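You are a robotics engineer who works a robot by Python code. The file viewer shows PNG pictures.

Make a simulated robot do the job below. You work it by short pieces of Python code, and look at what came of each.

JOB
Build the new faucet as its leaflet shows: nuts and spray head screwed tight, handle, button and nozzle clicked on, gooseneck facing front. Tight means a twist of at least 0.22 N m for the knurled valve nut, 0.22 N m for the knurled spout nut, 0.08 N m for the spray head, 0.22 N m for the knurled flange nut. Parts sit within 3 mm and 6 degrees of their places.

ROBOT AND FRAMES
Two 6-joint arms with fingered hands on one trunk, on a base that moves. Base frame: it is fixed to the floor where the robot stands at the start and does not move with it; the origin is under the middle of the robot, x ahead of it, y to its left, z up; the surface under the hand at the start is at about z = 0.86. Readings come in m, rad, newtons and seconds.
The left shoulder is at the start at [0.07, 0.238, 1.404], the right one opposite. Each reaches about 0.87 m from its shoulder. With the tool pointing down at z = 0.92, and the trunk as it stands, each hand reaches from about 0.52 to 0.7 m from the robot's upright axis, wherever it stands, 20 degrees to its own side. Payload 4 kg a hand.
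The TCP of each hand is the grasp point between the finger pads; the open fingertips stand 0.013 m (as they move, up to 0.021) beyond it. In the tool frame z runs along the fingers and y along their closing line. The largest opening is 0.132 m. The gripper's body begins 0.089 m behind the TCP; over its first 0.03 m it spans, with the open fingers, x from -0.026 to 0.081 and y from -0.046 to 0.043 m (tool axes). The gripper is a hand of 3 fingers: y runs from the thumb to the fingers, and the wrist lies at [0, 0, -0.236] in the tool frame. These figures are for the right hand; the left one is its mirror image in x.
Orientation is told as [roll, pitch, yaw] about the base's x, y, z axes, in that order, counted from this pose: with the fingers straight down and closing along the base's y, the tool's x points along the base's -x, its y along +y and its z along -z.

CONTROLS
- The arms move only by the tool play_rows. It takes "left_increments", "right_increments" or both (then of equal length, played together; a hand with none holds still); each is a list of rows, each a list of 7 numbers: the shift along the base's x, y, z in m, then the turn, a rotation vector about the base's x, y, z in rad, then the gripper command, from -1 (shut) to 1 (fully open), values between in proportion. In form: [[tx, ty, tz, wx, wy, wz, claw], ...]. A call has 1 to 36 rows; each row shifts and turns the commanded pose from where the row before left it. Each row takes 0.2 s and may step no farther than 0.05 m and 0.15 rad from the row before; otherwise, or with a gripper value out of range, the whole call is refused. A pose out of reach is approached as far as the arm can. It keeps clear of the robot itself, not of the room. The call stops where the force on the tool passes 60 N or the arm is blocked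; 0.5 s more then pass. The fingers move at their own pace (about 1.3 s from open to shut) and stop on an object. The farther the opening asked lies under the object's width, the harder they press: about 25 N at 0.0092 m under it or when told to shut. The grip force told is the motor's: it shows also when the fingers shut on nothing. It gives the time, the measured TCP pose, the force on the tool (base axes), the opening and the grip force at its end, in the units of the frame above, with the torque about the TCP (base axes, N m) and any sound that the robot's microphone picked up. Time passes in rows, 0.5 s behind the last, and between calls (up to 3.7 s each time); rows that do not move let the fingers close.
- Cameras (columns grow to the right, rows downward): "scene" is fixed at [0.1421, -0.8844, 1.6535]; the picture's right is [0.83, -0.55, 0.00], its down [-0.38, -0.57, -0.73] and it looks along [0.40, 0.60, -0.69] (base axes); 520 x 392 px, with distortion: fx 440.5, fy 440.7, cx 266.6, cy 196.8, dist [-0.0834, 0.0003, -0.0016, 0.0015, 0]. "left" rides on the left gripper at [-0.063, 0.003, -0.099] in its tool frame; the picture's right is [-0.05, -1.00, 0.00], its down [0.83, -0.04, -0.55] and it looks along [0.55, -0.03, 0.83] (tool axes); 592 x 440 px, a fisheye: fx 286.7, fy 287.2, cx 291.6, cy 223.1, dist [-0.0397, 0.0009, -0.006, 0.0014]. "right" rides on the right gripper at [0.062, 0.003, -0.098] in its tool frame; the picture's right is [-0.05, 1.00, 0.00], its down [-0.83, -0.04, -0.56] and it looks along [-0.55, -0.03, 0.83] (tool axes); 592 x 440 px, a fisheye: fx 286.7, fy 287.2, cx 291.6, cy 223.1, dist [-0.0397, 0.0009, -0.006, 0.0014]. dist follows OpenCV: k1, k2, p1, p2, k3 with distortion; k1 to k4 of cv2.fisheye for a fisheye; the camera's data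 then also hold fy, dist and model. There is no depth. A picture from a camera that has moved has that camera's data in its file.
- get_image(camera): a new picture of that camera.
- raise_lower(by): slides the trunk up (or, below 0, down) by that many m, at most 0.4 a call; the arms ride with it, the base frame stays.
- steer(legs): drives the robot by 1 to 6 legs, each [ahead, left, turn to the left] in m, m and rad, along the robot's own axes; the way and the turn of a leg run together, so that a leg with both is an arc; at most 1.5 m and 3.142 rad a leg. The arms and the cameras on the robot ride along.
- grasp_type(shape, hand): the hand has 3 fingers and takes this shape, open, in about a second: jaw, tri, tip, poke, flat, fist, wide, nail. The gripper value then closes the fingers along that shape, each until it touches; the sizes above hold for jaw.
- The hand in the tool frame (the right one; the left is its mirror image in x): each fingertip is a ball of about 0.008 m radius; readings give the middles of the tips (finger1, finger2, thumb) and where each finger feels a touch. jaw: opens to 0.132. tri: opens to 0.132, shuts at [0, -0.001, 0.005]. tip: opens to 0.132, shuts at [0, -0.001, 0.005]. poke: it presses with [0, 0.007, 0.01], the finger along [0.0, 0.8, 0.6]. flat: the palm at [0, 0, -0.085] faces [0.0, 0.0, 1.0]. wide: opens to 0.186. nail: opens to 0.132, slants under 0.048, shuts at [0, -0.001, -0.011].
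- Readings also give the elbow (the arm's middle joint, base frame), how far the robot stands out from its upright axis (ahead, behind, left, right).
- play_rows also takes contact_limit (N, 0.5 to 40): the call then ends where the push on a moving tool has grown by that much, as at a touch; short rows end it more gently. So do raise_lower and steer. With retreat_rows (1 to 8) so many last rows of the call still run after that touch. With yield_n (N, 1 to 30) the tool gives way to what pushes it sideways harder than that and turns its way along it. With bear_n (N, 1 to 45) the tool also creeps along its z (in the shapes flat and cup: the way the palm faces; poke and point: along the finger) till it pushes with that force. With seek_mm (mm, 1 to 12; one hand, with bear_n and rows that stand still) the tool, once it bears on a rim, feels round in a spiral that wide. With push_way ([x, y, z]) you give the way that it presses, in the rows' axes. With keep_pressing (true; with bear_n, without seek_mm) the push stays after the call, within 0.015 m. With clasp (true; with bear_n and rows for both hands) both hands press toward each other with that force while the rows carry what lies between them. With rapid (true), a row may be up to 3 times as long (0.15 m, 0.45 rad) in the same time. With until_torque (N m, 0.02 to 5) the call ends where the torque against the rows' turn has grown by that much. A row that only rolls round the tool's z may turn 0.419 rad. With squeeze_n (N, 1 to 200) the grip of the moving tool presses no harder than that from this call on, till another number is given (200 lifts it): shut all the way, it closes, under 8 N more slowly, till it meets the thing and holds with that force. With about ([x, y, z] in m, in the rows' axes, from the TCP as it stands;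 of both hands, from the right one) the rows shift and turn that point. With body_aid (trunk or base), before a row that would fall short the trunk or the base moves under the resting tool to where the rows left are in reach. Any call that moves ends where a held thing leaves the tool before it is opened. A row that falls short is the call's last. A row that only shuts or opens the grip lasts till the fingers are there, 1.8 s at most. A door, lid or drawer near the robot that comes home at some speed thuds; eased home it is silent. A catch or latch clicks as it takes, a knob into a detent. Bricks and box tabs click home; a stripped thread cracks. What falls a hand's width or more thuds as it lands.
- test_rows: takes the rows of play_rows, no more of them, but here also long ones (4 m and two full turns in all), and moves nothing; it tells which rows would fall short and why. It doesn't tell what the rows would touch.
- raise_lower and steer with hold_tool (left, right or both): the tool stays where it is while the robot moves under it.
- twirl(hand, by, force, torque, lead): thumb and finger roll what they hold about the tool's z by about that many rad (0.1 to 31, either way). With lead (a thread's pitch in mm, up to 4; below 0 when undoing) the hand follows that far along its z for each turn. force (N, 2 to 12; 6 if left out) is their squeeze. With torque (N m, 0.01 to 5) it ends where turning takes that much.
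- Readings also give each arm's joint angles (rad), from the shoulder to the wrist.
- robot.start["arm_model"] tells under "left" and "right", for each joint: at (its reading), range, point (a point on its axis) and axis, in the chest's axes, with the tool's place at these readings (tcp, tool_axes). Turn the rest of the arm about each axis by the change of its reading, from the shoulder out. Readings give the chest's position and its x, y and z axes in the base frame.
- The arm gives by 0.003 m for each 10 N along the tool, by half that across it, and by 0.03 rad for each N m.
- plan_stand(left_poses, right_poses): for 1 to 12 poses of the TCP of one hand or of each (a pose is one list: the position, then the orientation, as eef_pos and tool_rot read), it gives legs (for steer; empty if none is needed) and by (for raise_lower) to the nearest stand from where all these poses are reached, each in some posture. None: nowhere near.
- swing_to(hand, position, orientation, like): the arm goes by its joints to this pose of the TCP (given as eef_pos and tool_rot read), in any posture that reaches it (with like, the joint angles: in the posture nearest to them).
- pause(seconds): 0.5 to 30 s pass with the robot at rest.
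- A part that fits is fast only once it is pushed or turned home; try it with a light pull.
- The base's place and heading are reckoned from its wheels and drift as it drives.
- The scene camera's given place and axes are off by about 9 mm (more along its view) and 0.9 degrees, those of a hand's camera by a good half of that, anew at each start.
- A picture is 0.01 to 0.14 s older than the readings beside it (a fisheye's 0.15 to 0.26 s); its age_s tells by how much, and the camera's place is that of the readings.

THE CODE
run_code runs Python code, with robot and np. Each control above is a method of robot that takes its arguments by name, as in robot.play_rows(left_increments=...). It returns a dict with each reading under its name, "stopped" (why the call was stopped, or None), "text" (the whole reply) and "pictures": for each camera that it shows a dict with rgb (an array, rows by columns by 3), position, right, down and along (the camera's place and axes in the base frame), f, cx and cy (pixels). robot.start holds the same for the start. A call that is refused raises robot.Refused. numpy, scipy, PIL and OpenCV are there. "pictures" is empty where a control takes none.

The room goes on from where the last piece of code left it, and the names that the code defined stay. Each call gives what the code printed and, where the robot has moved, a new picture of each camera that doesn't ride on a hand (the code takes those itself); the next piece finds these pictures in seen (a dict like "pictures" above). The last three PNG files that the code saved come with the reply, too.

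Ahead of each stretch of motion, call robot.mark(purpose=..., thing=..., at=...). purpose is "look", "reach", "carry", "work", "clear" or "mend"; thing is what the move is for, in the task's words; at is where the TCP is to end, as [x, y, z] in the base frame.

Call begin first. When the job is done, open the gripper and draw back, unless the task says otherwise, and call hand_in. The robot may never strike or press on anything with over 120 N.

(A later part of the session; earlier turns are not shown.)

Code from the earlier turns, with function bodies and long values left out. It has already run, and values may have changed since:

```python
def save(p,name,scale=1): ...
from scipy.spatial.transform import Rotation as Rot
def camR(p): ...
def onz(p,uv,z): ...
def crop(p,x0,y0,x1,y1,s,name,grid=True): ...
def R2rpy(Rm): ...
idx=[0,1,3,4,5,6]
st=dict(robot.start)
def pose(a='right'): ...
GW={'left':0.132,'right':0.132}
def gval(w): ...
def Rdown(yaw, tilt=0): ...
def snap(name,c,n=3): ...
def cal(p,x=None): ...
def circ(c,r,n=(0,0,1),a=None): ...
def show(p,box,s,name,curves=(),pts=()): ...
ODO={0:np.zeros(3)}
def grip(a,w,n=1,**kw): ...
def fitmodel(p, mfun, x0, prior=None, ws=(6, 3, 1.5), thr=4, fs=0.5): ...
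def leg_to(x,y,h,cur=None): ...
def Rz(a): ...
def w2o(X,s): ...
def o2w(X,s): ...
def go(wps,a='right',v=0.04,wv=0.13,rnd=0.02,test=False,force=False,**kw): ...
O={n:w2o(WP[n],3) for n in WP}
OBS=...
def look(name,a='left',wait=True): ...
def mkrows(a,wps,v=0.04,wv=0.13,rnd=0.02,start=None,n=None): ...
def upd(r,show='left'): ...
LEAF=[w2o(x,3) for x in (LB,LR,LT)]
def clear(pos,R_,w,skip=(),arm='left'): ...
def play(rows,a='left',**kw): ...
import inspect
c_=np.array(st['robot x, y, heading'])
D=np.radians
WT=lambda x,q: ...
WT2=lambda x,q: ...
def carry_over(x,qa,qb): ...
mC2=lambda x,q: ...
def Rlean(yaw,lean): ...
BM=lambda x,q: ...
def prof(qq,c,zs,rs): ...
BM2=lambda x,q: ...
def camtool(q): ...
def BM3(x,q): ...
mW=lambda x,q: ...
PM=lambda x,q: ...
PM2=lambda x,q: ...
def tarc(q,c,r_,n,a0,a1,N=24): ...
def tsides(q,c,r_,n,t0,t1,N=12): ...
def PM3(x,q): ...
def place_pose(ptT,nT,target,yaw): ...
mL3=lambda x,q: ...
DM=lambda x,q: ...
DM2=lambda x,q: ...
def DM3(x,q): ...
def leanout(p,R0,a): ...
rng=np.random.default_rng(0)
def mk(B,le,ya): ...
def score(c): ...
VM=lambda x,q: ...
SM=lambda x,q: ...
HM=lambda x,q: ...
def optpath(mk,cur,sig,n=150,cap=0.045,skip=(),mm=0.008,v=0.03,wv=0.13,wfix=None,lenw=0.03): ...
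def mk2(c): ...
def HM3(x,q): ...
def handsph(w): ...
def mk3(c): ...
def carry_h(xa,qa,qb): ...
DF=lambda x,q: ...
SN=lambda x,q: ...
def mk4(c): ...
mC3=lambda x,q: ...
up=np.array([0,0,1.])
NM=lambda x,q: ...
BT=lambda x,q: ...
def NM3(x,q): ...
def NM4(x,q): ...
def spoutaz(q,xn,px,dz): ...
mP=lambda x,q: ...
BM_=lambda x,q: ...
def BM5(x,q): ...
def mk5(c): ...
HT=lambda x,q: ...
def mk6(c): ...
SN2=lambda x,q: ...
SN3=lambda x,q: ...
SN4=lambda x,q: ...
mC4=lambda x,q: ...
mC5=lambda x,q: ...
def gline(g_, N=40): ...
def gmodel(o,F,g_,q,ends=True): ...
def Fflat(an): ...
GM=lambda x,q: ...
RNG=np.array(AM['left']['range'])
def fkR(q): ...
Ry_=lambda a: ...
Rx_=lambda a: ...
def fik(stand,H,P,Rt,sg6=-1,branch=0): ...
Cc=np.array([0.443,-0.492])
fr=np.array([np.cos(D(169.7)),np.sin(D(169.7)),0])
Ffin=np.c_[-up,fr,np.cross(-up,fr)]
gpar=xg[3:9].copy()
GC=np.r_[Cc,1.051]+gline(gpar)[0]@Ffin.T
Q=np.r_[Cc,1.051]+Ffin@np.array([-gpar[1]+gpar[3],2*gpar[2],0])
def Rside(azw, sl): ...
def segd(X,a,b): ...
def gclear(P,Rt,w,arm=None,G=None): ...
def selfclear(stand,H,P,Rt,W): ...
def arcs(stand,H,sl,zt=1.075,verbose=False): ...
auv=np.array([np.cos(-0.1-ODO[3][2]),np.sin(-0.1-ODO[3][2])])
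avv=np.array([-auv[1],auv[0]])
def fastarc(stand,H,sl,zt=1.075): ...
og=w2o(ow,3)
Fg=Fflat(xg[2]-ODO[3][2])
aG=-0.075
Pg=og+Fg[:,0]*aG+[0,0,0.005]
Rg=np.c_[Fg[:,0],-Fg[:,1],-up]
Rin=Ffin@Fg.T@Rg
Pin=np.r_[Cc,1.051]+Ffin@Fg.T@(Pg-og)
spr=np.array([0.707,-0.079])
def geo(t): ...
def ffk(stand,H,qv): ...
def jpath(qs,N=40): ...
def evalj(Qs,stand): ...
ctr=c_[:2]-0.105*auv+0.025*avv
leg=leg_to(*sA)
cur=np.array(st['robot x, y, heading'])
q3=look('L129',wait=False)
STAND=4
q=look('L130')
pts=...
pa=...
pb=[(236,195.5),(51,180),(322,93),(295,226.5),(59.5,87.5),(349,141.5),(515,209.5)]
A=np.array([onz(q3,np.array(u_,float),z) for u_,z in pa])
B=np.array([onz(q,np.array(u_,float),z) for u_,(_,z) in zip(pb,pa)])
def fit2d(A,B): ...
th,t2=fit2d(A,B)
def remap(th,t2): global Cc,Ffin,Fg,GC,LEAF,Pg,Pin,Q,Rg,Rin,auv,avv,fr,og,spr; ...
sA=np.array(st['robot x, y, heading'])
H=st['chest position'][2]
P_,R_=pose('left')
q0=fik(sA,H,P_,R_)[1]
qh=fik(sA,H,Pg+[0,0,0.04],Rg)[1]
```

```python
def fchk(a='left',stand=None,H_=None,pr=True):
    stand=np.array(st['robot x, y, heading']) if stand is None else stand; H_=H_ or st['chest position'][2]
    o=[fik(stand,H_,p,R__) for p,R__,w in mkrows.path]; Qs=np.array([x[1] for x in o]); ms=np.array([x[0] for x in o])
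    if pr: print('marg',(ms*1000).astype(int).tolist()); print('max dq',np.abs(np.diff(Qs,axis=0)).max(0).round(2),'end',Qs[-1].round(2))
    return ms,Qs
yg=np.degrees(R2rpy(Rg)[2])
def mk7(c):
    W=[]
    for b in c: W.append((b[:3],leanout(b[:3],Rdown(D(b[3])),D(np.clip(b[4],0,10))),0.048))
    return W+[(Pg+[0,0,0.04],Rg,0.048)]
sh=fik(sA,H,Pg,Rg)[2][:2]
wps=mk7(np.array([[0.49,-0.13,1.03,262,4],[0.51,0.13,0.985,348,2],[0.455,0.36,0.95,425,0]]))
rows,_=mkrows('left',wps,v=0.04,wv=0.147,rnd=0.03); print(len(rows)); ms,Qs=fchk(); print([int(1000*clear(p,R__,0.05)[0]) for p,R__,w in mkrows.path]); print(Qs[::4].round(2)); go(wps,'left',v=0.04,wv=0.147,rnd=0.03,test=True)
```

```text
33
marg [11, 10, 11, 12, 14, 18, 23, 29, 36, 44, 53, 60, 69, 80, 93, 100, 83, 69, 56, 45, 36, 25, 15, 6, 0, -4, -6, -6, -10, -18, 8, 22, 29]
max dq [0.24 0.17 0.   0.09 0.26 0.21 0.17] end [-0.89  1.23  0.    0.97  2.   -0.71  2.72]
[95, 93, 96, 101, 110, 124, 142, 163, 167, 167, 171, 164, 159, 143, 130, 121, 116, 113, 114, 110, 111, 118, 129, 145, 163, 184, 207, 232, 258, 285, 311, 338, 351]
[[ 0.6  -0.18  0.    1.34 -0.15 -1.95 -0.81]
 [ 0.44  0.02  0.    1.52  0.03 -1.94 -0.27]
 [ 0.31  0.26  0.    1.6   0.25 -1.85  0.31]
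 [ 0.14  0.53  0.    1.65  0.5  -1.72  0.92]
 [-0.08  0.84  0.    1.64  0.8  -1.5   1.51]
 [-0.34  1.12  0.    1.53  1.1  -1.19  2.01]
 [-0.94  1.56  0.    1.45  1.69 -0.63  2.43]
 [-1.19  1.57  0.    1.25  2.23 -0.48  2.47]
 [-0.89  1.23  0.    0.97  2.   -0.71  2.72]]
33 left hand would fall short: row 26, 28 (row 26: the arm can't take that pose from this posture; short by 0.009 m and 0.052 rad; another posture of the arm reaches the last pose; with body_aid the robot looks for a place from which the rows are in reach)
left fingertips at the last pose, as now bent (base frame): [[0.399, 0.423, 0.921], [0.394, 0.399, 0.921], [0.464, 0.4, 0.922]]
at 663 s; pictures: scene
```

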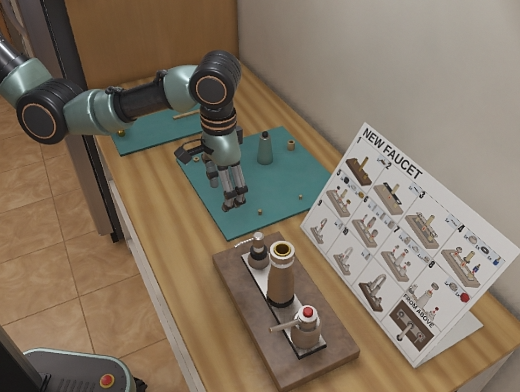

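```python
wps=mk7(np.array([[0.50,-0.13,1.02,262,3],[0.535,0.13,0.955,348,0],[0.48,0.345,0.935,423,0]]))
rows,_=mkrows('left',wps,v=0.04,wv=0.147,rnd=0.03); print(len(rows)); ms,Qs=fchk(); print([int(1000*clear(p,R__,0.05)[0]) for p,R__,w in mkrows.path]); print(Qs[20::2].round(2))
assert ms.min()>0.008
r=go(wps,'left',v=0.04,wv=0.147,rnd=0.03); print(st['left_joint angles'])
q=look('L131'); save(q,'a.png',2)
```

```text
33
marg [12, 12, 12, 15, 18, 22, 28, 34, 42, 50, 59, 66, 75, 85, 97, 109, 119, 108, 98, 91, 85, 74, 62, 51, 42, 36, 31, 29, 28, 29, 28, 28, 29]
max dq [0.1  0.07 0.   0.06 0.14 0.07 0.14] end [-0.89  1.23  0.    0.97  2.   -0.71  2.72]
[94, 91, 94, 97, 107, 122, 140, 162, 156, 156, 158, 149, 142, 128, 111, 99, 93, 89, 83, 78, 80, 89, 105, 123, 144, 167, 191, 216, 242, 269, 300, 335, 351]
[[-0.11  0.93  0.    1.3   0.97 -1.31  1.81]
 [-0.25  1.03  0.    1.28  1.12 -1.18  2.05]
 [-0.4   1.13  0.    1.25  1.28 -1.05  2.28]
 [-0.55  1.2   0.    1.19  1.45 -0.93  2.45]
 [-0.64  1.23  0.    1.1   1.62 -0.85  2.58]
 [-0.77  1.24  0.    1.01  1.81 -0.78  2.68]
 [-0.89  1.23  0.    0.97  2.   -0.71  2.72]]
l t671.3  pos [0.4303 0.4066 0.9251] rpy [0.006 0.002 1.41 ] F [-0.6, 1.3, -0.7] M [0.02, 0.02, -0.02] w 0.0479 g 0.1 chest 1.485
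[-0.869, 1.223, 0.0, 0.96, 1.974, -0.726, 2.735]
at 672 s; pictures: scene, a.png
```

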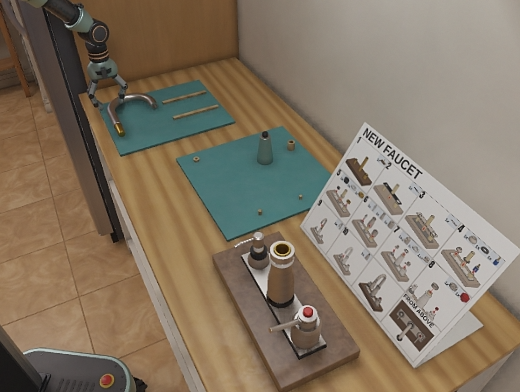

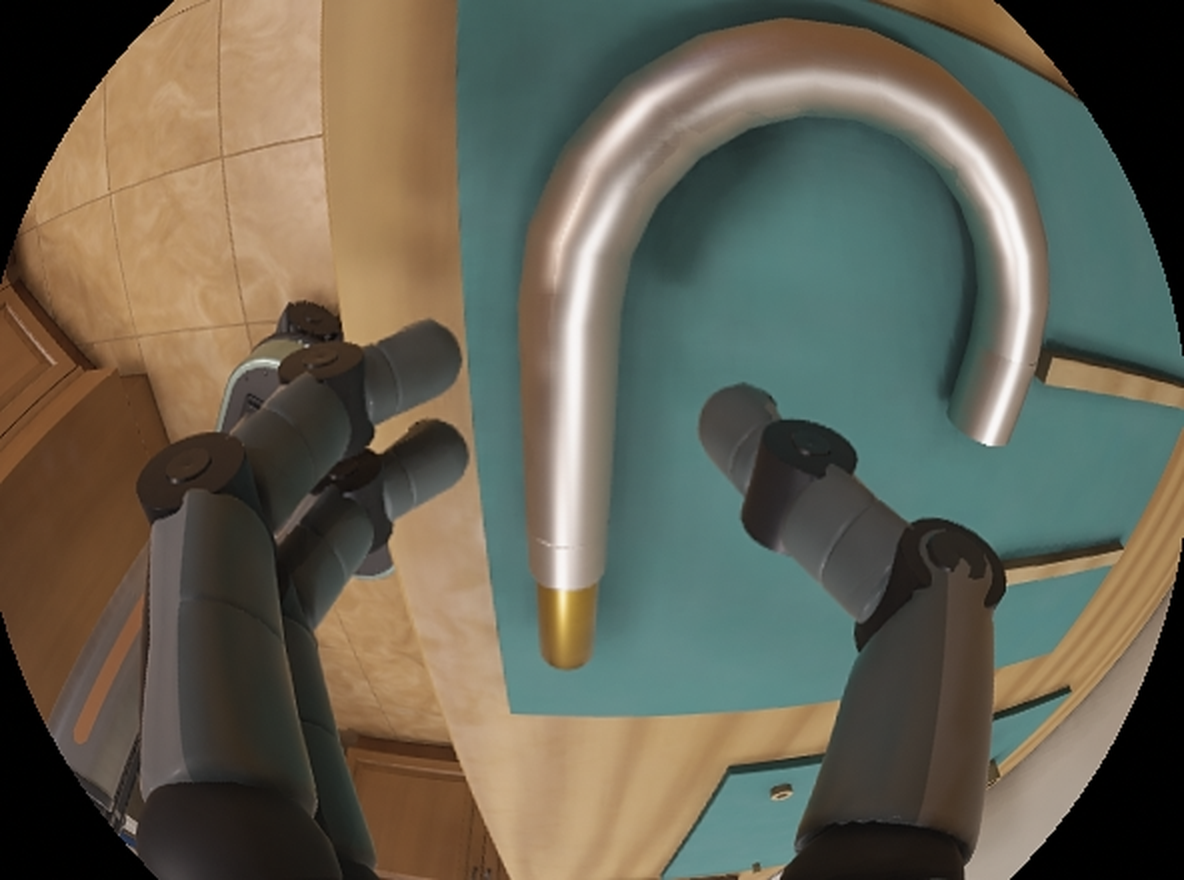

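```python
an=np.arctan2(Fg[1,0],Fg[0,0])
x0=np.r_[og[:2],an,gpar]
xg2,E,s,sd=fitmodel(q,GM,x0,prior=lambda y:[(y[8]-.011)/.0005],ws=(10,6,3,1.5),thr=3); print(xg2,np.degrees(xg2[2]),s,sd)
show(q,(230,0,560,350),3,'a.png',[GM(xg2,q)[0]],E)
Pc=camtool(q); R_=q['tool'][1]; og2=np.r_[xg2[:2],.869+xg2[7]]; Fg2=Fflat(xg2[2])
print((og2+Fg2[:,0]*aG-Pc)@R_,Fg2[:,0]@R_)
```

```text
[ 0.4146  0.3123 -1.7487  0.0472  0.1156  0.0702  0.0297  0.0069  0.0111] -100.19580971972663 (43, 55, 0.39) [0.0002 0.0004 0.0018 0.0007 0.0006 0.0003    nan 0.0001 0.0002]
[ 0.0198 -0.0032  0.0494] [0.9999 0.0172 0.0001]
at 672 s; pictures: a.png
```

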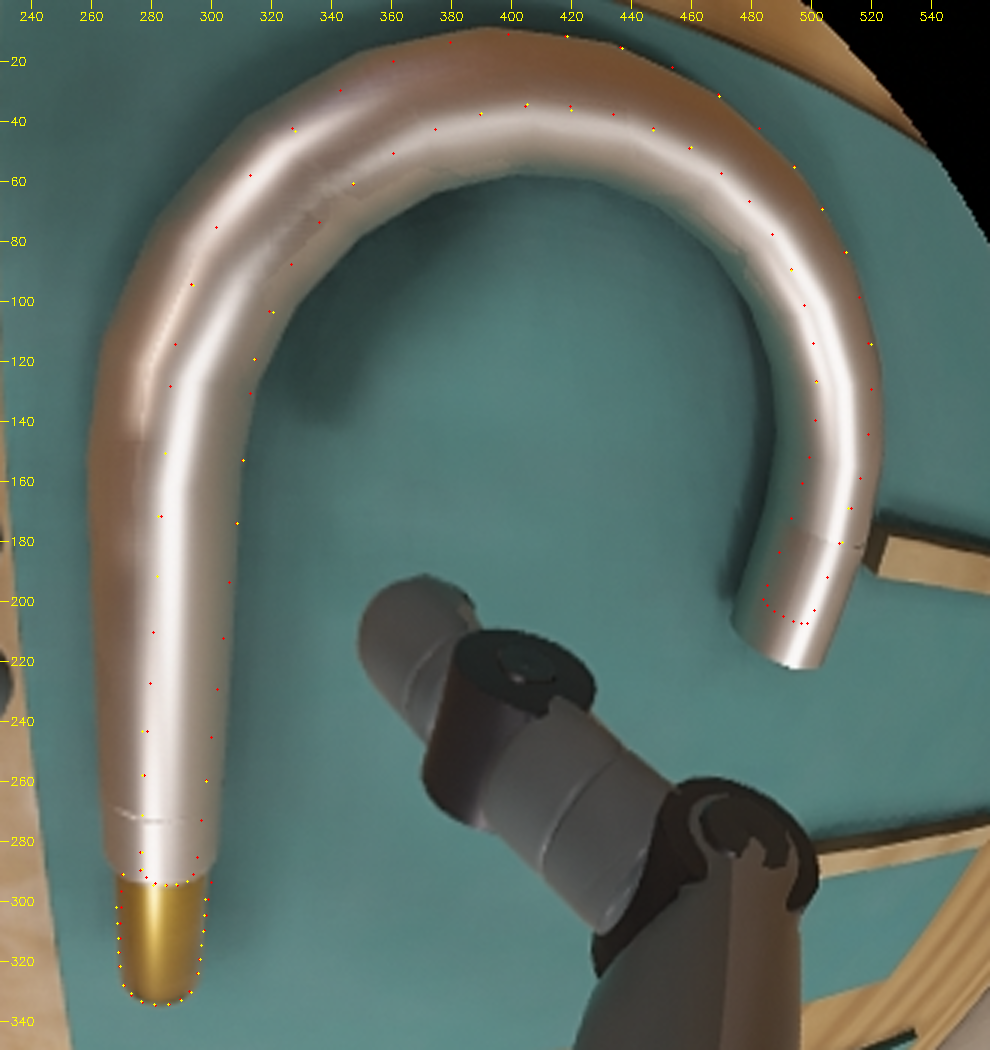

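```python
def gmask(q):
    f=(q['f32'] if 'f32' in q else q['rgb']).astype(float); m=(f[...,1]-f[...,0])/(f.sum(-1)+30); m=np.clip((m-0.02)/0.08,0,1)*255
    qq={k:v for k,v in q.items()}; qq['rgb']=np.repeat(m[...,None],3,2).astype(np.uint8)
    for k in ('f32','avg','img'):
        if k in qq: qq[k]=np.repeat(m[...,None],3,2).astype(np.float32)
    return qq
print([ (k,getattr(v,'shape',None)) for k,v in q.items()])
```

```text
[('position', (3,)), ('right', (3,)), ('down', (3,)), ('along', (3,)), ('f', None), ('cx', None), ('cy', None), ('fy', None), ('dist', (4,)), ('model', None), ('age_s', None), ('rgb', (440, 592, 3)), ('tool', None), ('tips', (3, 3)), ('cam', None), ('odo', (3,)), ('stand', None), ('still', None), ('g', None)]
at 672 s; pictures: none, as the robot has not moved
```

```python
def gmask(q):
    f=q['rgb'].astype(float); m=(f[...,1]-f[...,0])/(f.sum(-1)+30); m=np.clip((m-0.05)/0.06,0,1)*255
    qq={k:v for k,v in q.items() if k!='g'}; qq['rgb']=np.repeat(m[...,None],3,2).astype(np.uint8); return qq
qm=gmask(q)
GM2=lambda x,q: gmodel(np.r_[x[0],x[1],.869+x[9]],Fflat(x[2]),x[3:9],q)
x0=np.r_[og[:2],an,gpar,.0125]
xg2,E,s,sd=fitmodel(qm,GM2,x0,prior=lambda y:[(y[8]-.011)/.0005,(y[9]-.0125)/.0003],ws=(12,6,3,1.5),thr=10); print(xg2,np.degrees(xg2[2]),s,sd)
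show(q,(230,0,560,350),3,'a.png',[GM2(xg2,q)[0]],E)
og2=np.r_[xg2[:2],.869+xg2[9]]; Fg2=Fflat(xg2[2])
print((og2+Fg2[:,0]*aG-Pc)@R_,Fg2[:,0]@R_)
```

```text
Traceback (most recent call last):
  File "code244", line 7, in <module>
    xg2,E,s,sd=fitmodel(qm,GM2,x0,prior=lambda y:[(y[8]-.011)/.0005,(y[9]-.0125)/.0003],ws=(12,6,3,1.5),thr=10); print(xg2,np.degrees(xg2[2]),s,sd)
               ~~~~~~~~^^^^^^^^^^^^^^^^^^^^^^^^^^^^^^^^^^^^^^^^^^^^^^^^^^^^^^^^^^^^^^^^^^^^^^^^^^^^^^^^^^^^^^^^
  File "code19", line 13, in fitmodel
    o_=least_squares(f,x,loss='cauchy',f_scale=fs,x_scale=1e-3); x=o_.x
  File "code19", line 11, in f
    r=[((proj(q,mfun(y,q)[0])-E)*nr).sum(1)[ok] for q,E,ok,nr in D]
         ~~~~~~~~~~~~~~~~~~~~^~
ValueError: operands could not be broadcast together with shapes (114,2) (107,2)
at 672 s; pictures: none, as the robot has not moved
```

```python
src=inspect.getsource(gmodel).replace("if (q['position']-co)@a_>0: ring(co,rt,0,6,14)\n        else: ring(co,rt,-1.2,1.2,7)","ring(co,rt,-1.2,1.2,7)")
exec(src)
xg2,E,s,sd=fitmodel(qm,GM2,x0,prior=lambda y:[(y[8]-.011)/.0005,(y[9]-.0125)/.0003],ws=(12,6,3,1.5),thr=10); print(xg2,np.degrees(xg2[2]),s,sd)
show(q,(230,0,560,350),3,'a.png',[GM2(xg2,q)[0]],E)
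og2=np.r_[xg2[:2],.869+xg2[9]]; Fg2=Fflat(xg2[2])
print((og2+Fg2[:,0]*aG-Pc)@R_,Fg2[:,0]@R_)
```

```text
[ 0.4144  0.3242 -1.6961  0.0507  0.0896  0.0736  0.0255  0.0138  0.012   0.0125] -97.18090393826103 (71, 75, 0.29) [0.0002 0.001  0.0013 0.0011 0.0011 0.0002 0.0004 0.0001 0.0001 0.0002]
[0.0081 0.0028 0.0438] [ 0.9994 -0.0355 -0.0002]
at 672 s; pictures: a.png
```

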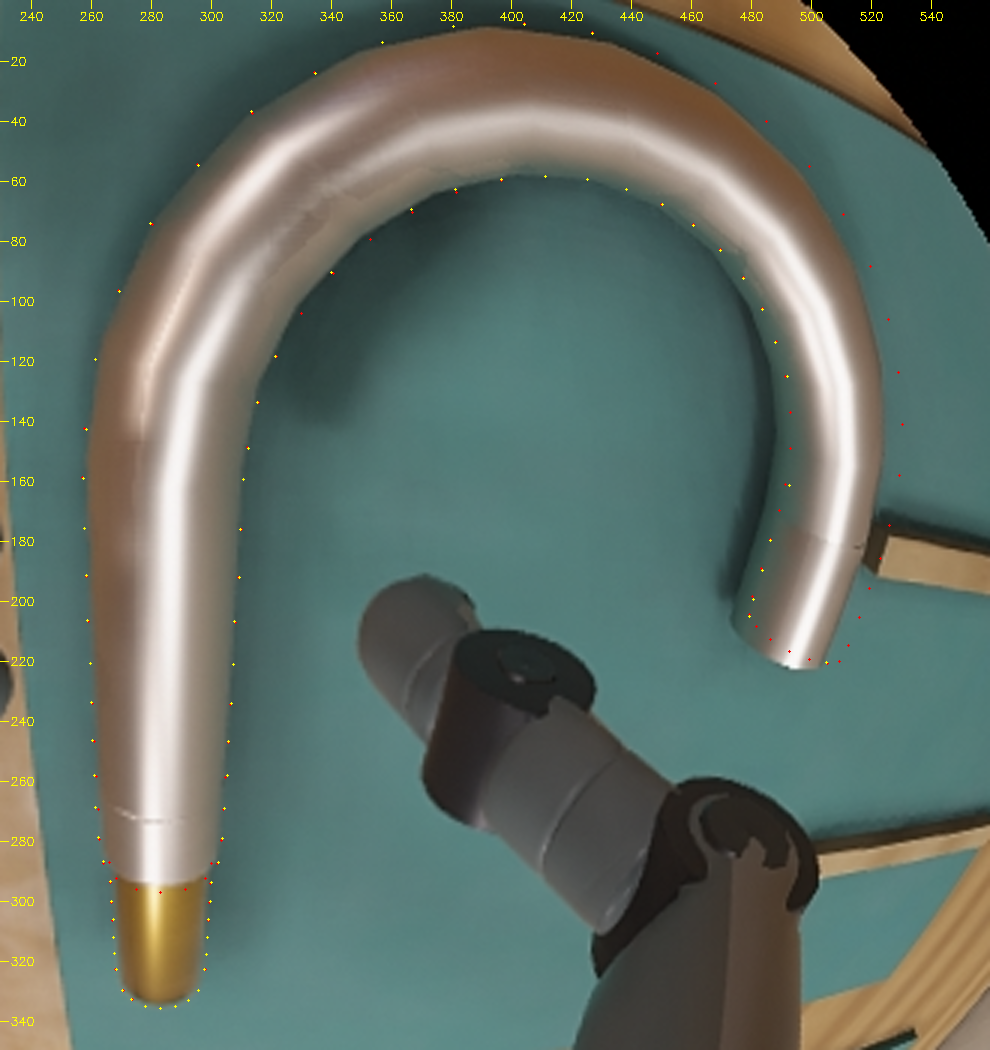

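```python
x0=xg2.copy(); x0[5]=.0712; x0[7]=.0127; x0[8]=.0112; x0[6]=.028
xg2,E,s,sd=fitmodel(q,GM2,x0,prior=lambda y:[(y[9]-y[7])/.0002],ws=(2.5,2,1.5),thr=2); print(xg2,np.degrees(xg2[2]),s,sd)
show(q,(230,0,560,350),3,'a.png',[GM2(xg2,q)[0]],E)
og2=np.r_[xg2[:2],.869+xg2[9]]; Fg2=Fflat(xg2[2])
print((og2+Fg2[:,0]*aG-Pc)@R_,Fg2[:,0]@R_,Pc)
```

```text
[ 0.4147  0.3261 -1.6977  0.0518  0.0901  0.0702  0.0296  0.013   0.0109  0.013 ] -97.27273015444823 (95, 103, 0.28) [0.0001 0.0003 0.0014 0.0006 0.0004 0.0001 0.0002 0.     0.0001 0.0001]
[0.0062 0.0027 0.0433] [ 0.9994 -0.0339 -0.0002] [0.4282 0.4061 0.9253]
at 672 s; pictures: a.png
```

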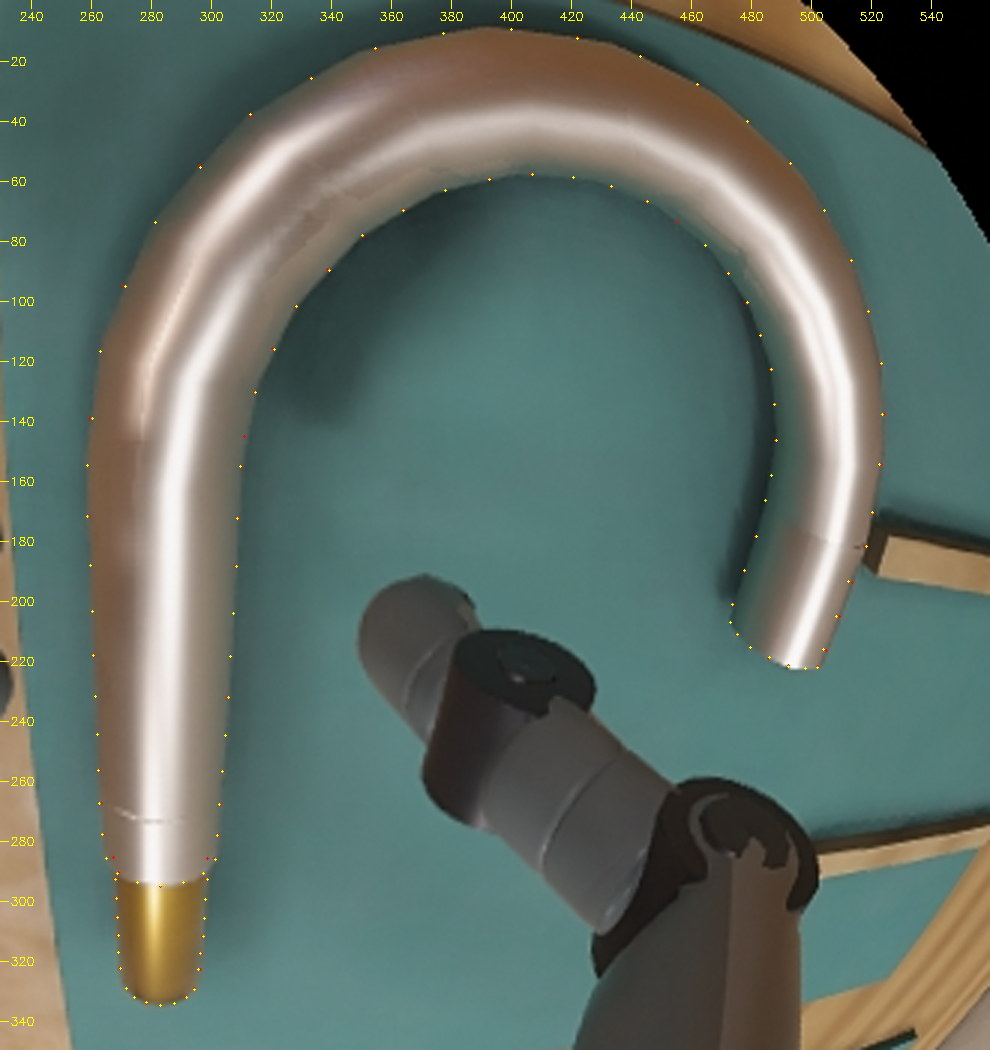

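```python
gpar=xg2[3:9].copy(); og=og2; Fg=Fg2; aG=-0.074
Pg=og+Fg[:,0]*aG; Pg[2]=0.8857; Rg=np.c_[Fg[:,0],-Fg[:,1],-up]
Rin=Ffin@Fg.T@Rg; Pin=np.r_[Cc,1.051]+Ffin@Fg.T@(Pg-og)
GC=np.r_[Cc,1.051]+gline(gpar)[0]@Ffin.T; Q=np.r_[Cc,1.051]+Ffin@np.array([-gpar[1]+gpar[3],2*gpar[2],0])
Gloc=np.r_[gline(gpar)[0],np.c_[np.linspace(0,gpar[0]-.008,5),np.zeros((5,2))]]
GT=(og+Gloc@Fg.T-Pg)@Rg
OBS['rails']=[np.r_[onz(q,np.array([u_,v_],float),0.877)[:2],0.006,0.88] for u_,v_ in ((524,184),(550,190),(510,287))]; print(OBS['rails'])
EXTRA=np.c_[GT,np.full(len(GT),.013)]
qA=fik(sA,H,Pg+[0,0,0.022],Rg)[1]; qB=fik(sA,H,Pin+[0.005,0.03,0.088],Rin)[1]; print(qA,qB)
def jrows(Qs,stand,H_,v,wv,w,tail=()):
    PR=[ffk(stand,H_,qv)[:2] for qv in Qs]
    return [(p,R__,w) for p,R__ in PR[1:]]+list(tail)
def scoreG(c):
    Qs=jpath([qA,c[0],c[1],qB],25); cl=[];fl=[];Ps=[];Rs=[]
    for qv in Qs:
        P,Rt,*_=ffk(sA,H,qv); Hs=handsph(0.02); X=Hs[:,:3]@Rt.T+P; Ps.append(P); Rs.append(Rt)
        fl.append((X[:,2]-Hs[:,3]).min()-0.869); cl.append(clear(P,Rt,0.02)[0])
    fl=np.array(fl); need=np.minimum(0.02+np.arange(25)*0.006,0.06); Ps=np.array(Ps)
    L=np.linalg.norm(np.diff(Ps,axis=0),axis=1).sum(); rs=Rot.from_matrix(np.array(Rs)); A_=(rs[1:]*rs[:-1].inv()).magnitude().sum()
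    lim=min((Qs-RNG[:,0])[:,idx].min(),(RNG[:,1]-Qs)[:,idx].min())
    pen=np.minimum(fl-need,0).sum()+min(min(cl[3:-2])-0.04,0)*3+min(lim-0.12,0)*.3+min(1.27-Qs[:,1].max(),0)*.3+min(np.abs(Qs[:,5]).min()-0.45,0)*.3
    return pen*10-L-0.1*A_,pen,L,A_,min(cl[3:-2]),lim
cur=np.array([qA+(qB-qA)/3,qA+(qB-qA)*2/3]); sc=scoreG(cur); print(sc)
for i in range(500):
    c=cur+rng.normal(0,0.05 if i<300 else 0.02,cur.shape)*(rng.random(cur.shape)<0.4); c[:,2]=0; s=scoreG(c)
    if s[0]>sc[0]: cur,sc=c,s
print(cur.round(2),np.round(sc,3)); curG=cur
for qv in jpath([qA,cur[0],cur[1],qB],13):
    P,Rt,*_=ffk(sA,H,qv); G=P+GT@Rt.T; print(P.round(3),'a',Rt[:,0].round(2),'b',(-Rt[:,1]).round(2),'low %.3f'%(G[:,2].min()-.882),clear(P,Rt,0.02),qv.round(2))
```

```text
[array([0.5984, 0.3866, 0.006 , 0.88  ]), array([0.6383, 0.3805, 0.006 , 0.88  ]), array([0.6356, 0.2704, 0.006 , 0.88  ])]
[-0.7943  1.1566  0.      0.9396  1.8634 -0.7343  2.7839] [ 0.4733  0.1227  0.      1.1771  1.6372 -1.0893  0.0928]
(np.float64(-14.943217634053113), np.float64(-1.3603603730983715), np.float64(0.9972878689191169), np.float64(3.423260341502806), -0.013, np.float64(0.21804406086015504))
[[-0.41  1.2   0.    1.32  1.98 -1.01  1.98]
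 [ 0.24  0.56  0.    1.4   1.61 -1.23  1.2 ]] [-1.281  0.     0.926  3.551  0.046  0.218]
[0.424 0.4   0.908] a [-0.13 -0.99  0.  ] b [ 0.99 -0.13  0.  ] low 0.022 (0.024, 'rails') [-0.79  1.16  0.    0.94  1.86 -0.73  2.78]
[0.467 0.309 0.928] a [-0.4  -0.91  0.14] b [ 0.92 -0.39  0.07] low 0.034 (0.039, 'rails') [-0.72  1.21  0.    1.05  1.93 -0.8   2.58]
[0.493 0.223 0.958] a [-0.64 -0.73  0.24] b [ 0.77 -0.62  0.18] low 0.060 (0.064, 'rails') [-0.64  1.25  0.    1.16  1.98 -0.87  2.37]
[0.504 0.144 0.988] a [-0.83 -0.49  0.27] b [ 0.56 -0.76  0.33] low 0.092 (0.132, 'button') [-0.53  1.26  0.    1.25  2.   -0.94  2.17]
[0.505 0.071 1.016] a [-0.95 -0.23  0.23] b [ 0.32 -0.81  0.49] low 0.123 (0.117, 'spray') [-0.41  1.2   0.    1.32  1.98 -1.01  1.98]
[ 0.503 -0.005  1.039] a [-0.99  0.02  0.12] b [ 0.06 -0.76  0.65] low 0.151 (0.125, 'spray') [-0.25  1.08  0.    1.38  1.9  -1.08  1.79]
[ 0.5   -0.089  1.063] a [-0.97  0.23 -0.07] b [-0.2  -0.62  0.76] low 0.170 (0.165, 'spray') [-0.07  0.91  0.    1.41  1.8  -1.15  1.61]
[ 0.496 -0.177  1.094] a [-0.88  0.36 -0.31] b [-0.45 -0.43  0.79] low 0.174 (0.193, 'spray') [ 0.09  0.73  0.    1.41  1.69 -1.2   1.41]
[ 0.489 -0.26   1.131] a [-0.74  0.4  -0.55] b [-0.65 -0.22  0.72] low 0.183 (0.161, 'pL') [ 0.24  0.56  0.    1.4   1.61 -1.23  1.2 ]
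[ 0.479 -0.326  1.165] a [-0.56  0.36 -0.75] b [-0.81 -0.03  0.59] low 0.194 (0.114, 'pL') [ 0.34  0.41  0.    1.36  1.57 -1.22  0.95]
[ 0.469 -0.376  1.189] a [-0.37  0.26 -0.89] b [-0.91  0.1   0.41] low 0.201 (0.091, 'pL') [ 0.4   0.3   0.    1.31  1.57 -1.19  0.68]
[ 0.459 -0.417  1.204] a [-0.19  0.13 -0.97] b [-0.96  0.17  0.21] low 0.207 (0.056, 'pC') [ 0.44  0.21  0.    1.25  1.6  -1.14  0.39]
[ 0.449 -0.452  1.213] a [ 0.  0. -1.] b [-0.98  0.18 -0.  ] low 0.213 (0.031, 'pC') [ 0.47  0.12  0.    1.18  1.64 -1.09  0.09]
at 672 s; pictures: none, as the robot has not moved
```

```python
EXS=EXTRA.copy(); EXTRA=np.zeros((0,4))
P_,R_=pose('left'); d=Pg-0.5*(Pc+P_); rv=Rot.from_matrix(Rg@R_.T).as_rotvec(); print(d,rv)
g=gval(0.042)
r=play([[float(d[0]*.7),float(d[1]*.7),float(d[2]*.4),*map(float,rv*.7),g],[float(d[0]*.3),float(d[1]*.3),float(d[2]*.4),*map(float,rv*.3),g],[0,0,float(d[2]*.2),0,0,0,g]])
r=grip('left',0.0,squeeze_n=30)
q=look('L132',wait=False)
robot.mark(purpose='carry',thing='gooseneck',at=[float(t) for t in Pin])
g=gval(0.0)
r=play([[0,0,0.005,0,0,0,g],[0,0,0.009,0,0,0,g],[0,0,0.008,0,0,0,g]])
qa=q; q=look('L133')
def GP(x,q,F0=None):
    F=Rot.from_rotvec(x[3:6]).as_matrix()@GP.F0; return gmodel(x[:3],F,gpar,q)
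def gfit(q,o,F,ws=(8,4,2,1.5),**kw):
    GP.F0=F; x,E,s,sd=fitmodel(q,GP,np.r_[o,0,0,0],ws=ws,thr=2,**kw); F2=Rot.from_rotvec(x[3:]).as_matrix()@F
    print('o',x[:3],'a',F2[:,0].round(3),'b',F2[:,1].round(3),s,sd); gfit.E=E; gfit.X=gmodel(x[:3],F2,gpar,q)[0]; return x[:3],F2
o1,F1=gfit(qa,og,Fg,ws=(3,2,1.5))
def carry_g(o,F,qa,qb): D_=camR(qb)@camR(qa).T; return qb['position']+D_@(o-qa['position']),D_@F
o2,F2=carry_g(o1,F1,qa,q)
show(q,(200,0,592,420),2.5,'a.png',[gmodel(o2,F2,gpar,q)[0]])
```

```text
[-0.0051 -0.007  -0.0395] [-0.0009 -0.0059  0.0339]
l t672.9  pos [0.4236 0.3983 0.8865] rpy [-0.004 -0.002  1.444] F [-0.7, 0.9, -0.2] M [-0.04, -0.01, 0.01] w 0.0404 g 0.0 chest 1.485
l t674.3  pos [0.4241 0.3988 0.8862] rpy [-0.002 -0.002  1.444] F [0.6, 0.1, -0.2] M [0.01, 0.04, 0.0] w 0.0219 g 24.9 chest 1.485
   left_mean force : [0.02, 0.11, 0.2]
   left_touch : [[-0.0123, 0.0131, 0.0051], [0.0123, 0.0133, 0.0055], [-0.0003, -0.0139, 0.0022]]
l t675.5  pos [0.4241 0.3987 0.9086] rpy [0.    0.002 1.448] F [0.2, -0.8, -3.6] M [-0.1, 0.12, 0.01] w 0.0218 g 25.0 chest 1.485
   left_touch : [[-0.0129, 0.0124, 0.0051], [0.0106, 0.013, 0.0042], [-0.0001, -0.0143, 0.003]]
o [0.415  0.3261 0.8821] a [-0.129 -0.992 -0.002] b [ 0.992 -0.129 -0.005] (87, 95, 0.34) [0.0001 0.0002 0.0002 0.0029 0.0022 0.0013]
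at 676 s; pictures: scene, a.png
```

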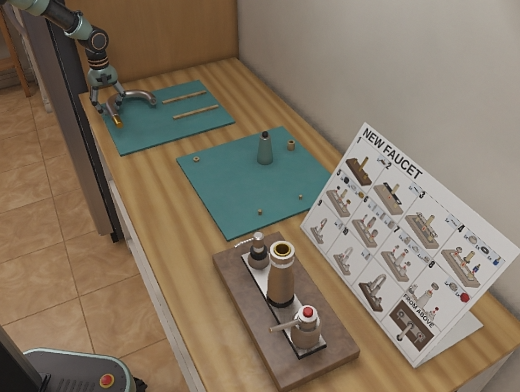

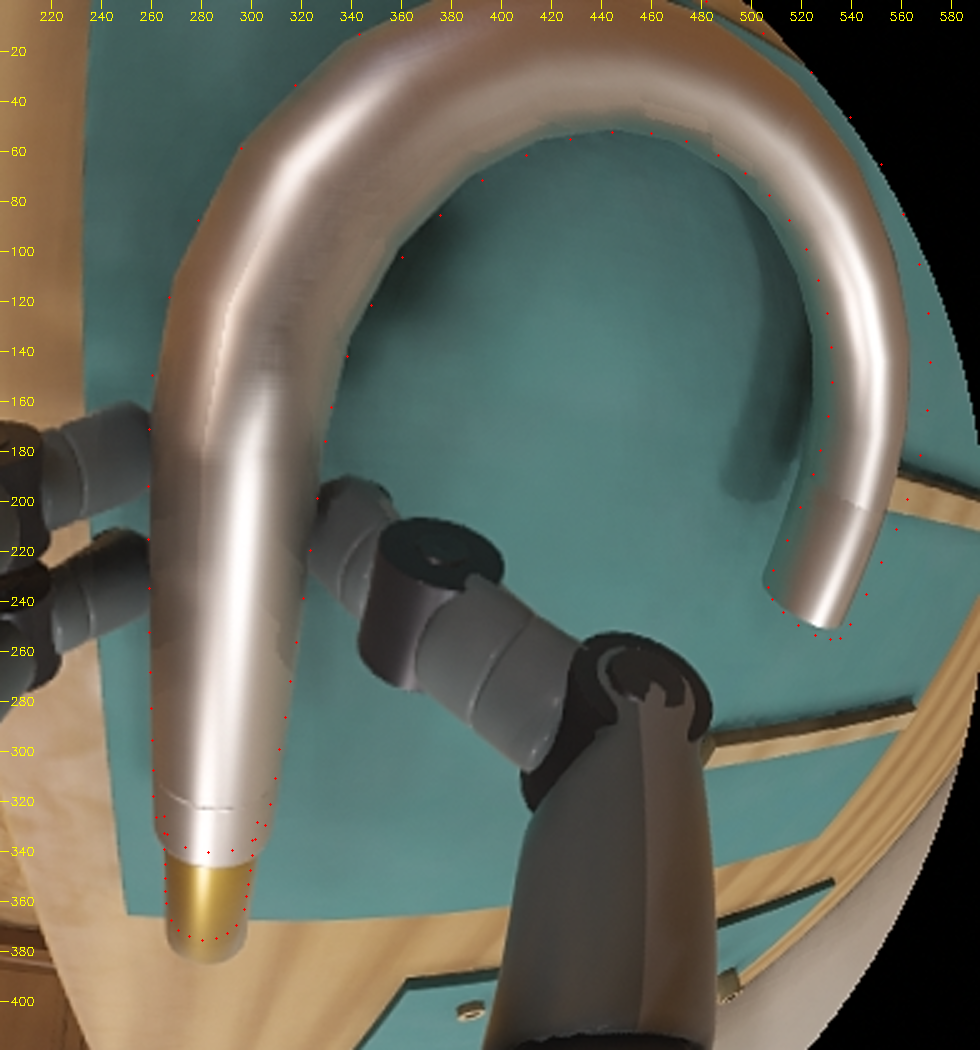

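```python
Pc=camtool(q); R_=q['tool'][1]
def droop(o,F,Pc,rv): D_=Rot.from_rotvec(rv).as_matrix(); return Pc+D_@(o-Pc),D_@F
best=None
for da in (0.03,0.06,0.09):
    for db in (0.03,0.06):
        o_,F_=droop(o2,F2,Pc,-db*F2[:,1]-da*F2[:,0]); GP.F0=F_
        x,E,s,sd=fitmodel(q,GP,np.r_[o_,0,0,0],ws=(4,2,1.5),thr=2)
        if best is None or s[0]>best[0]: best=(s[0],x[:3],Rot.from_rotvec(x[3:]).as_matrix()@F_)
o2,F2=gfit(q,best[1],best[2],ws=(2,1.5)); print((o2+F2[:,0]*aG-Pc)@R_)
qn=look('L134',wait=False); o3,F3=gfit(qn,*carry_g(o2,F2,q,qn),ws=(5,3,1.5))
show(qn,(200,0,592,420),2.5,'a.png',[gfit.X],gfit.E)
```

```text
o [0.4143 0.327  0.9106] a [-0.126 -0.989  0.074] b [ 0.991 -0.128 -0.035] (89, 96, 0.31) [0.0001 0.0002 0.0002 0.0027 0.002  0.0013]
[-0.0014 -0.0011  0.0028]
o [0.4143 0.327  0.9106] a [-0.126 -0.989  0.074] b [ 0.991 -0.128 -0.035] (89, 96, 0.31) [0.0001 0.0002 0.0002 0.0026 0.002  0.0012]
at 676 s; pictures: a.png
```

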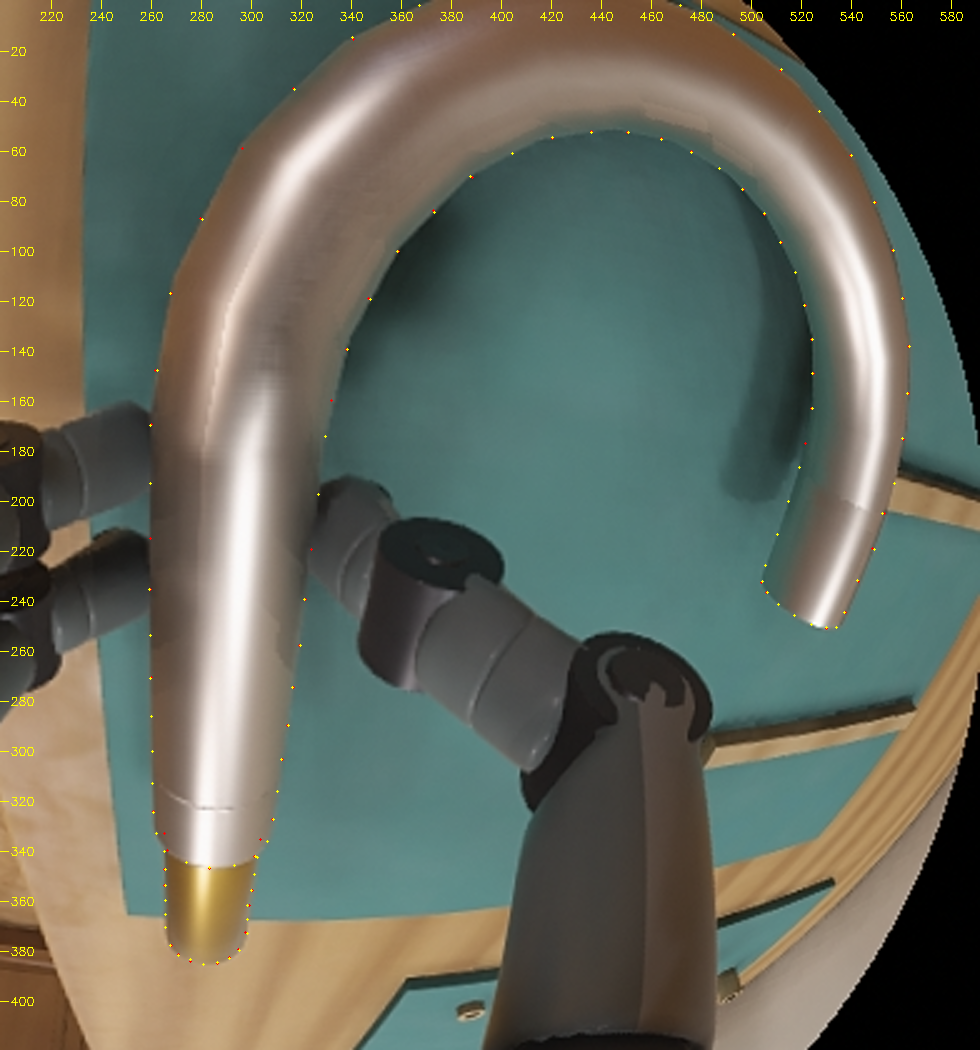

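```python
q=qn; GT=(o3+Gloc@F3.T-Pc)@R_; EXTRA=np.c_[GT,np.full(len(GT),.013)]
P_,R_=pose('left'); qA=fik(sA,H,P_,R_)[1]
qB=fik(sA,H,Pin+[0.005,0.03,0.092],Rin)[1]
def scoreG(c):
    Qs=jpath([qA,c[0],c[1],c[2],qB],25); cl=[];fl=[];Ps=[];Rs=[]
    for qv in Qs:
        P,Rt,*_=ffk(sA,H,qv); Hs=handsph(0.02); X=Hs[:,:3]@Rt.T+P; Ps.append(P); Rs.append(Rt)
        fl.append((X[:,2]-Hs[:,3]).min()-0.869); cl.append(clear(P,Rt,0.02)[0])
    fl=np.array(fl); Ps=np.array(Ps); dist=np.r_[0,np.cumsum(np.linalg.norm(np.diff(Ps,axis=0),axis=1))]; need=np.minimum(fl[0]+dist*0.35,0.07)
    L=dist[-1]; rs=Rot.from_matrix(np.array(Rs)); A_=(rs[1:]*rs[:-1].inv()).magnitude().sum()
    lim=min((Qs-RNG[:,0])[:,idx].min(),(RNG[:,1]-Qs)[:,idx].min())
    pen=np.minimum(fl-need,0).sum()+min(min(cl[3:-2])-0.04,0)*3+min(lim-0.12,0)*.3+min(1.28-Qs[:,1].max(),0)*.3+min(np.abs(Qs[:,5]).min()-0.45,0)*.3
    return pen*10-L-0.1*A_-0.3*np.abs(np.diff(Qs,2,axis=0)).sum()*0.3,pen,L,A_,min(cl[3:-2]),lim
cur=jpath([qA,curG[0],curG[1],qB],5)[1:4]; sc=scoreG(cur); print(sc)
for i in range(700):
    c=cur+rng.normal(0,0.04 if i<400 else 0.015,cur.shape)*(rng.random(cur.shape)<0.3); c[:,2]=0; s=scoreG(c)
    if s[0]>sc[0]: cur,sc=c,s
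print(cur.round(2),np.round(sc,3))
Qs=jpath([qA,*cur,qB],41); wps=[(*ffk(sA,H,qv)[:2],0.0) for qv in Qs[1:]]
GW['left']=0; rows,_=mkrows('left',wps,v=0.033,wv=0.125,rnd=0); print(len(rows)); fchk()
print([int(1000*((p+GT@R__.T)[:,2].min()-.882)) for p,R__,w in mkrows.path]); print([int(1000*clear(p,R__,0.02)[0]) for p,R__,w in mkrows.path])
go(wps,'left',v=0.033,wv=0.125,rnd=0,test=True)
```

```text
(np.float64(-2.0525831075418157), np.float64(-0.07111448888220381), np.float64(0.9262782636350317), np.float64(3.549046562492152), 0.04, np.float64(0.22682700502568665))
[[-0.53  1.26  0.    1.09  1.85 -0.95  2.31]
 [-0.07  0.94  0.    1.37  1.81 -1.14  1.6 ]
 [ 0.23  0.54  0.    1.34  1.73 -1.18  0.83]] [-1.343  0.     0.949  3.536  0.04   0.227]
31
marg [40, 33, 28, 24, 22, 22, 23, 26, 29, 33, 38, 43, 49, 56, 64, 72, 82, 93, 106, 107, 106, 104, 101, 98, 94, 90, 86, 82, 78, 75, 73]
max dq [0.05 0.07 0.   0.03 0.02 0.04 0.12] end [ 0.47  0.12  0.    1.19  1.63 -1.09  0.11]
[20, 32, 45, 56, 66, 74, 80, 86, 93, 100, 109, 119, 131, 143, 157, 171, 176, 177, 178, 176, 174, 171, 167, 165, 166, 169, 176, 185, 197, 211, 218]
[16, 23, 34, 48, 62, 65, 73, 93, 121, 116, 103, 97, 96, 103, 116, 135, 156, 173, 178, 187, 199, 193, 174, 151, 124, 95, 74, 69, 58, 39, 38]
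31 every row is in reach
left fingertips at the last pose, as now bent (base frame): [[0.466, -0.461, 1.229], [0.466, -0.461, 1.205], [0.43, -0.453, 1.217]]
at 676 s; pictures: scene
```

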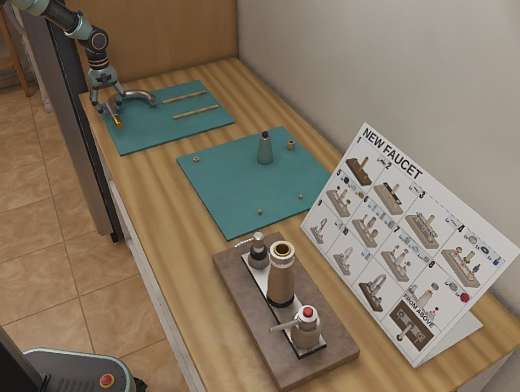

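```python
r=go(wps,'left',v=0.033,wv=0.125,rnd=0); print(st['left_joint angles'])
qa=q; q=look('L135'); o2,F2=carry_g(o3,F3,qa,q)
show(q,(0,0,592,440),2,'a.png',[gmodel(o2,F2,gpar,q)[0],circ(np.r_[Cc,1.051],.0154)])
```

```text
l t682.9  pos [ 0.4502 -0.4542  1.2151] rpy [-3.101 -1.565  1.356] F [0.1, 0.6, -2.6] M [0.0, -0.16, -0.02] w 0.0214 g 24.8 chest 1.485
   left_touch : [[-0.0111, 0.0119, 0.0049], [0.0118, 0.0133, 0.0039], [-0.0005, -0.0137, 0.0028]]
[0.483, 0.127, 0.0, 1.173, 1.646, -1.087, 0.094]
at 683 s; pictures: scene, a.png
```

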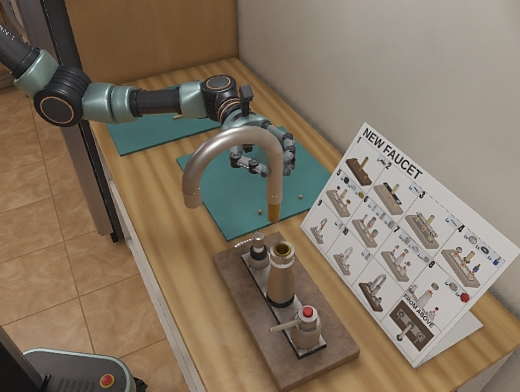

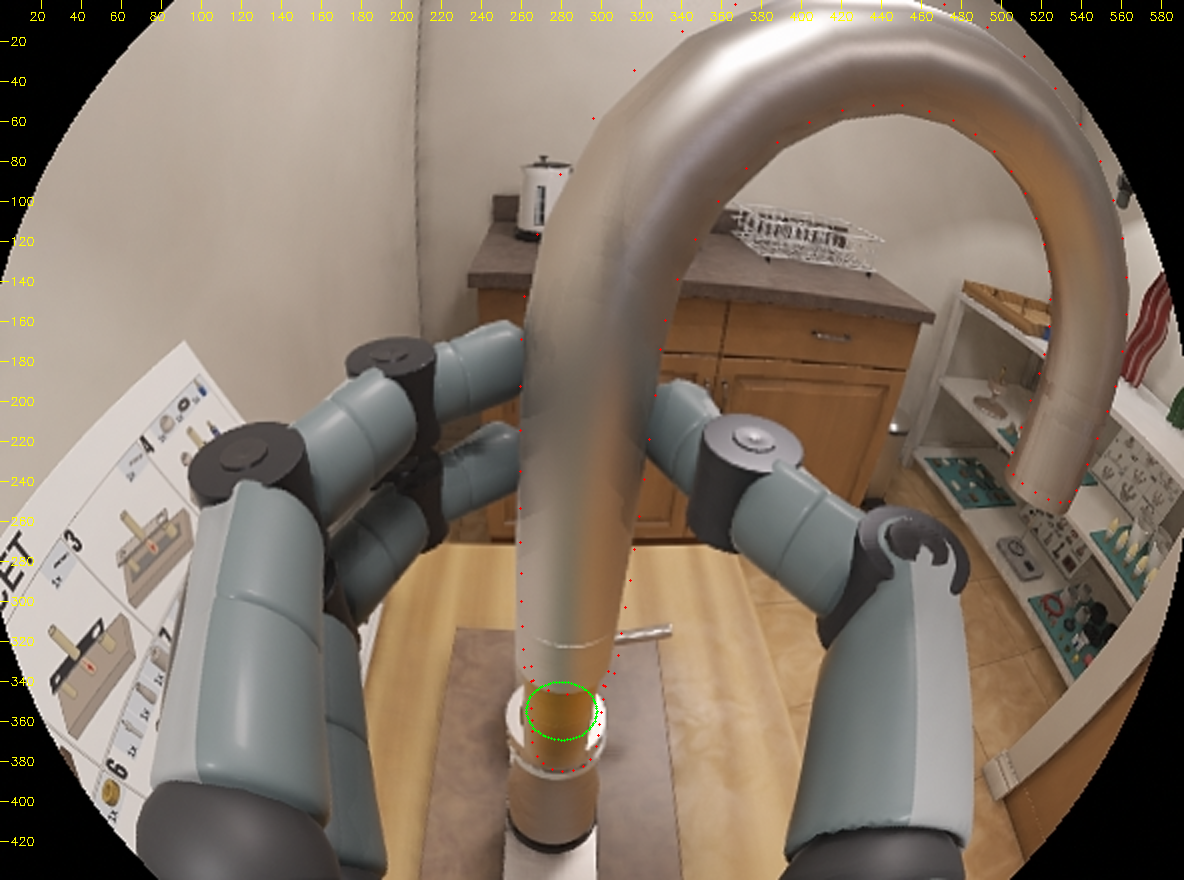

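```python
o3,F3=gfit(q,o2,F2,ws=(6,3,2,1.5)); Pc=camtool(q); R_=q['tool'][1]
print('spigot end',o3+F3[:,0]*gpar[0],'grip',(o3+F3[:,0]*aG-Pc)@R_)
show(q,(200,0,592,440),2.4,'a.png',[gfit.X],gfit.E)
def scene_o(name,n=6):
    S=cal(snap(name,'scene',n)); S=dict(S); a_=-ODO[STAND][2]
    S['position']=w2o(S['position'],STAND)
    for k in('right','down','along'): S[k]=Rz(a_)@S[k]
    return S
S=scene_o('S16')
show(S,(170,110,320,300),5,'b.png',[gmodel(o3,F3,gpar,S)[0],circ(np.r_[Cc,1.051],.0154),circ(np.r_[Cc,1.049],.0219)])
```

```text
o [ 0.4507 -0.4505  1.1424] a [ 0.039  0.055 -0.998] b [-0.99   0.135 -0.031] (78, 89, 0.36) [0.0001 0.0003 0.0002 0.0027 0.0019 0.0027]
spigot end [ 0.4528 -0.4476  1.0907] grip [-0.0011 -0.0005  0.0016]
at 683 s; pictures: a.png, b.png
```

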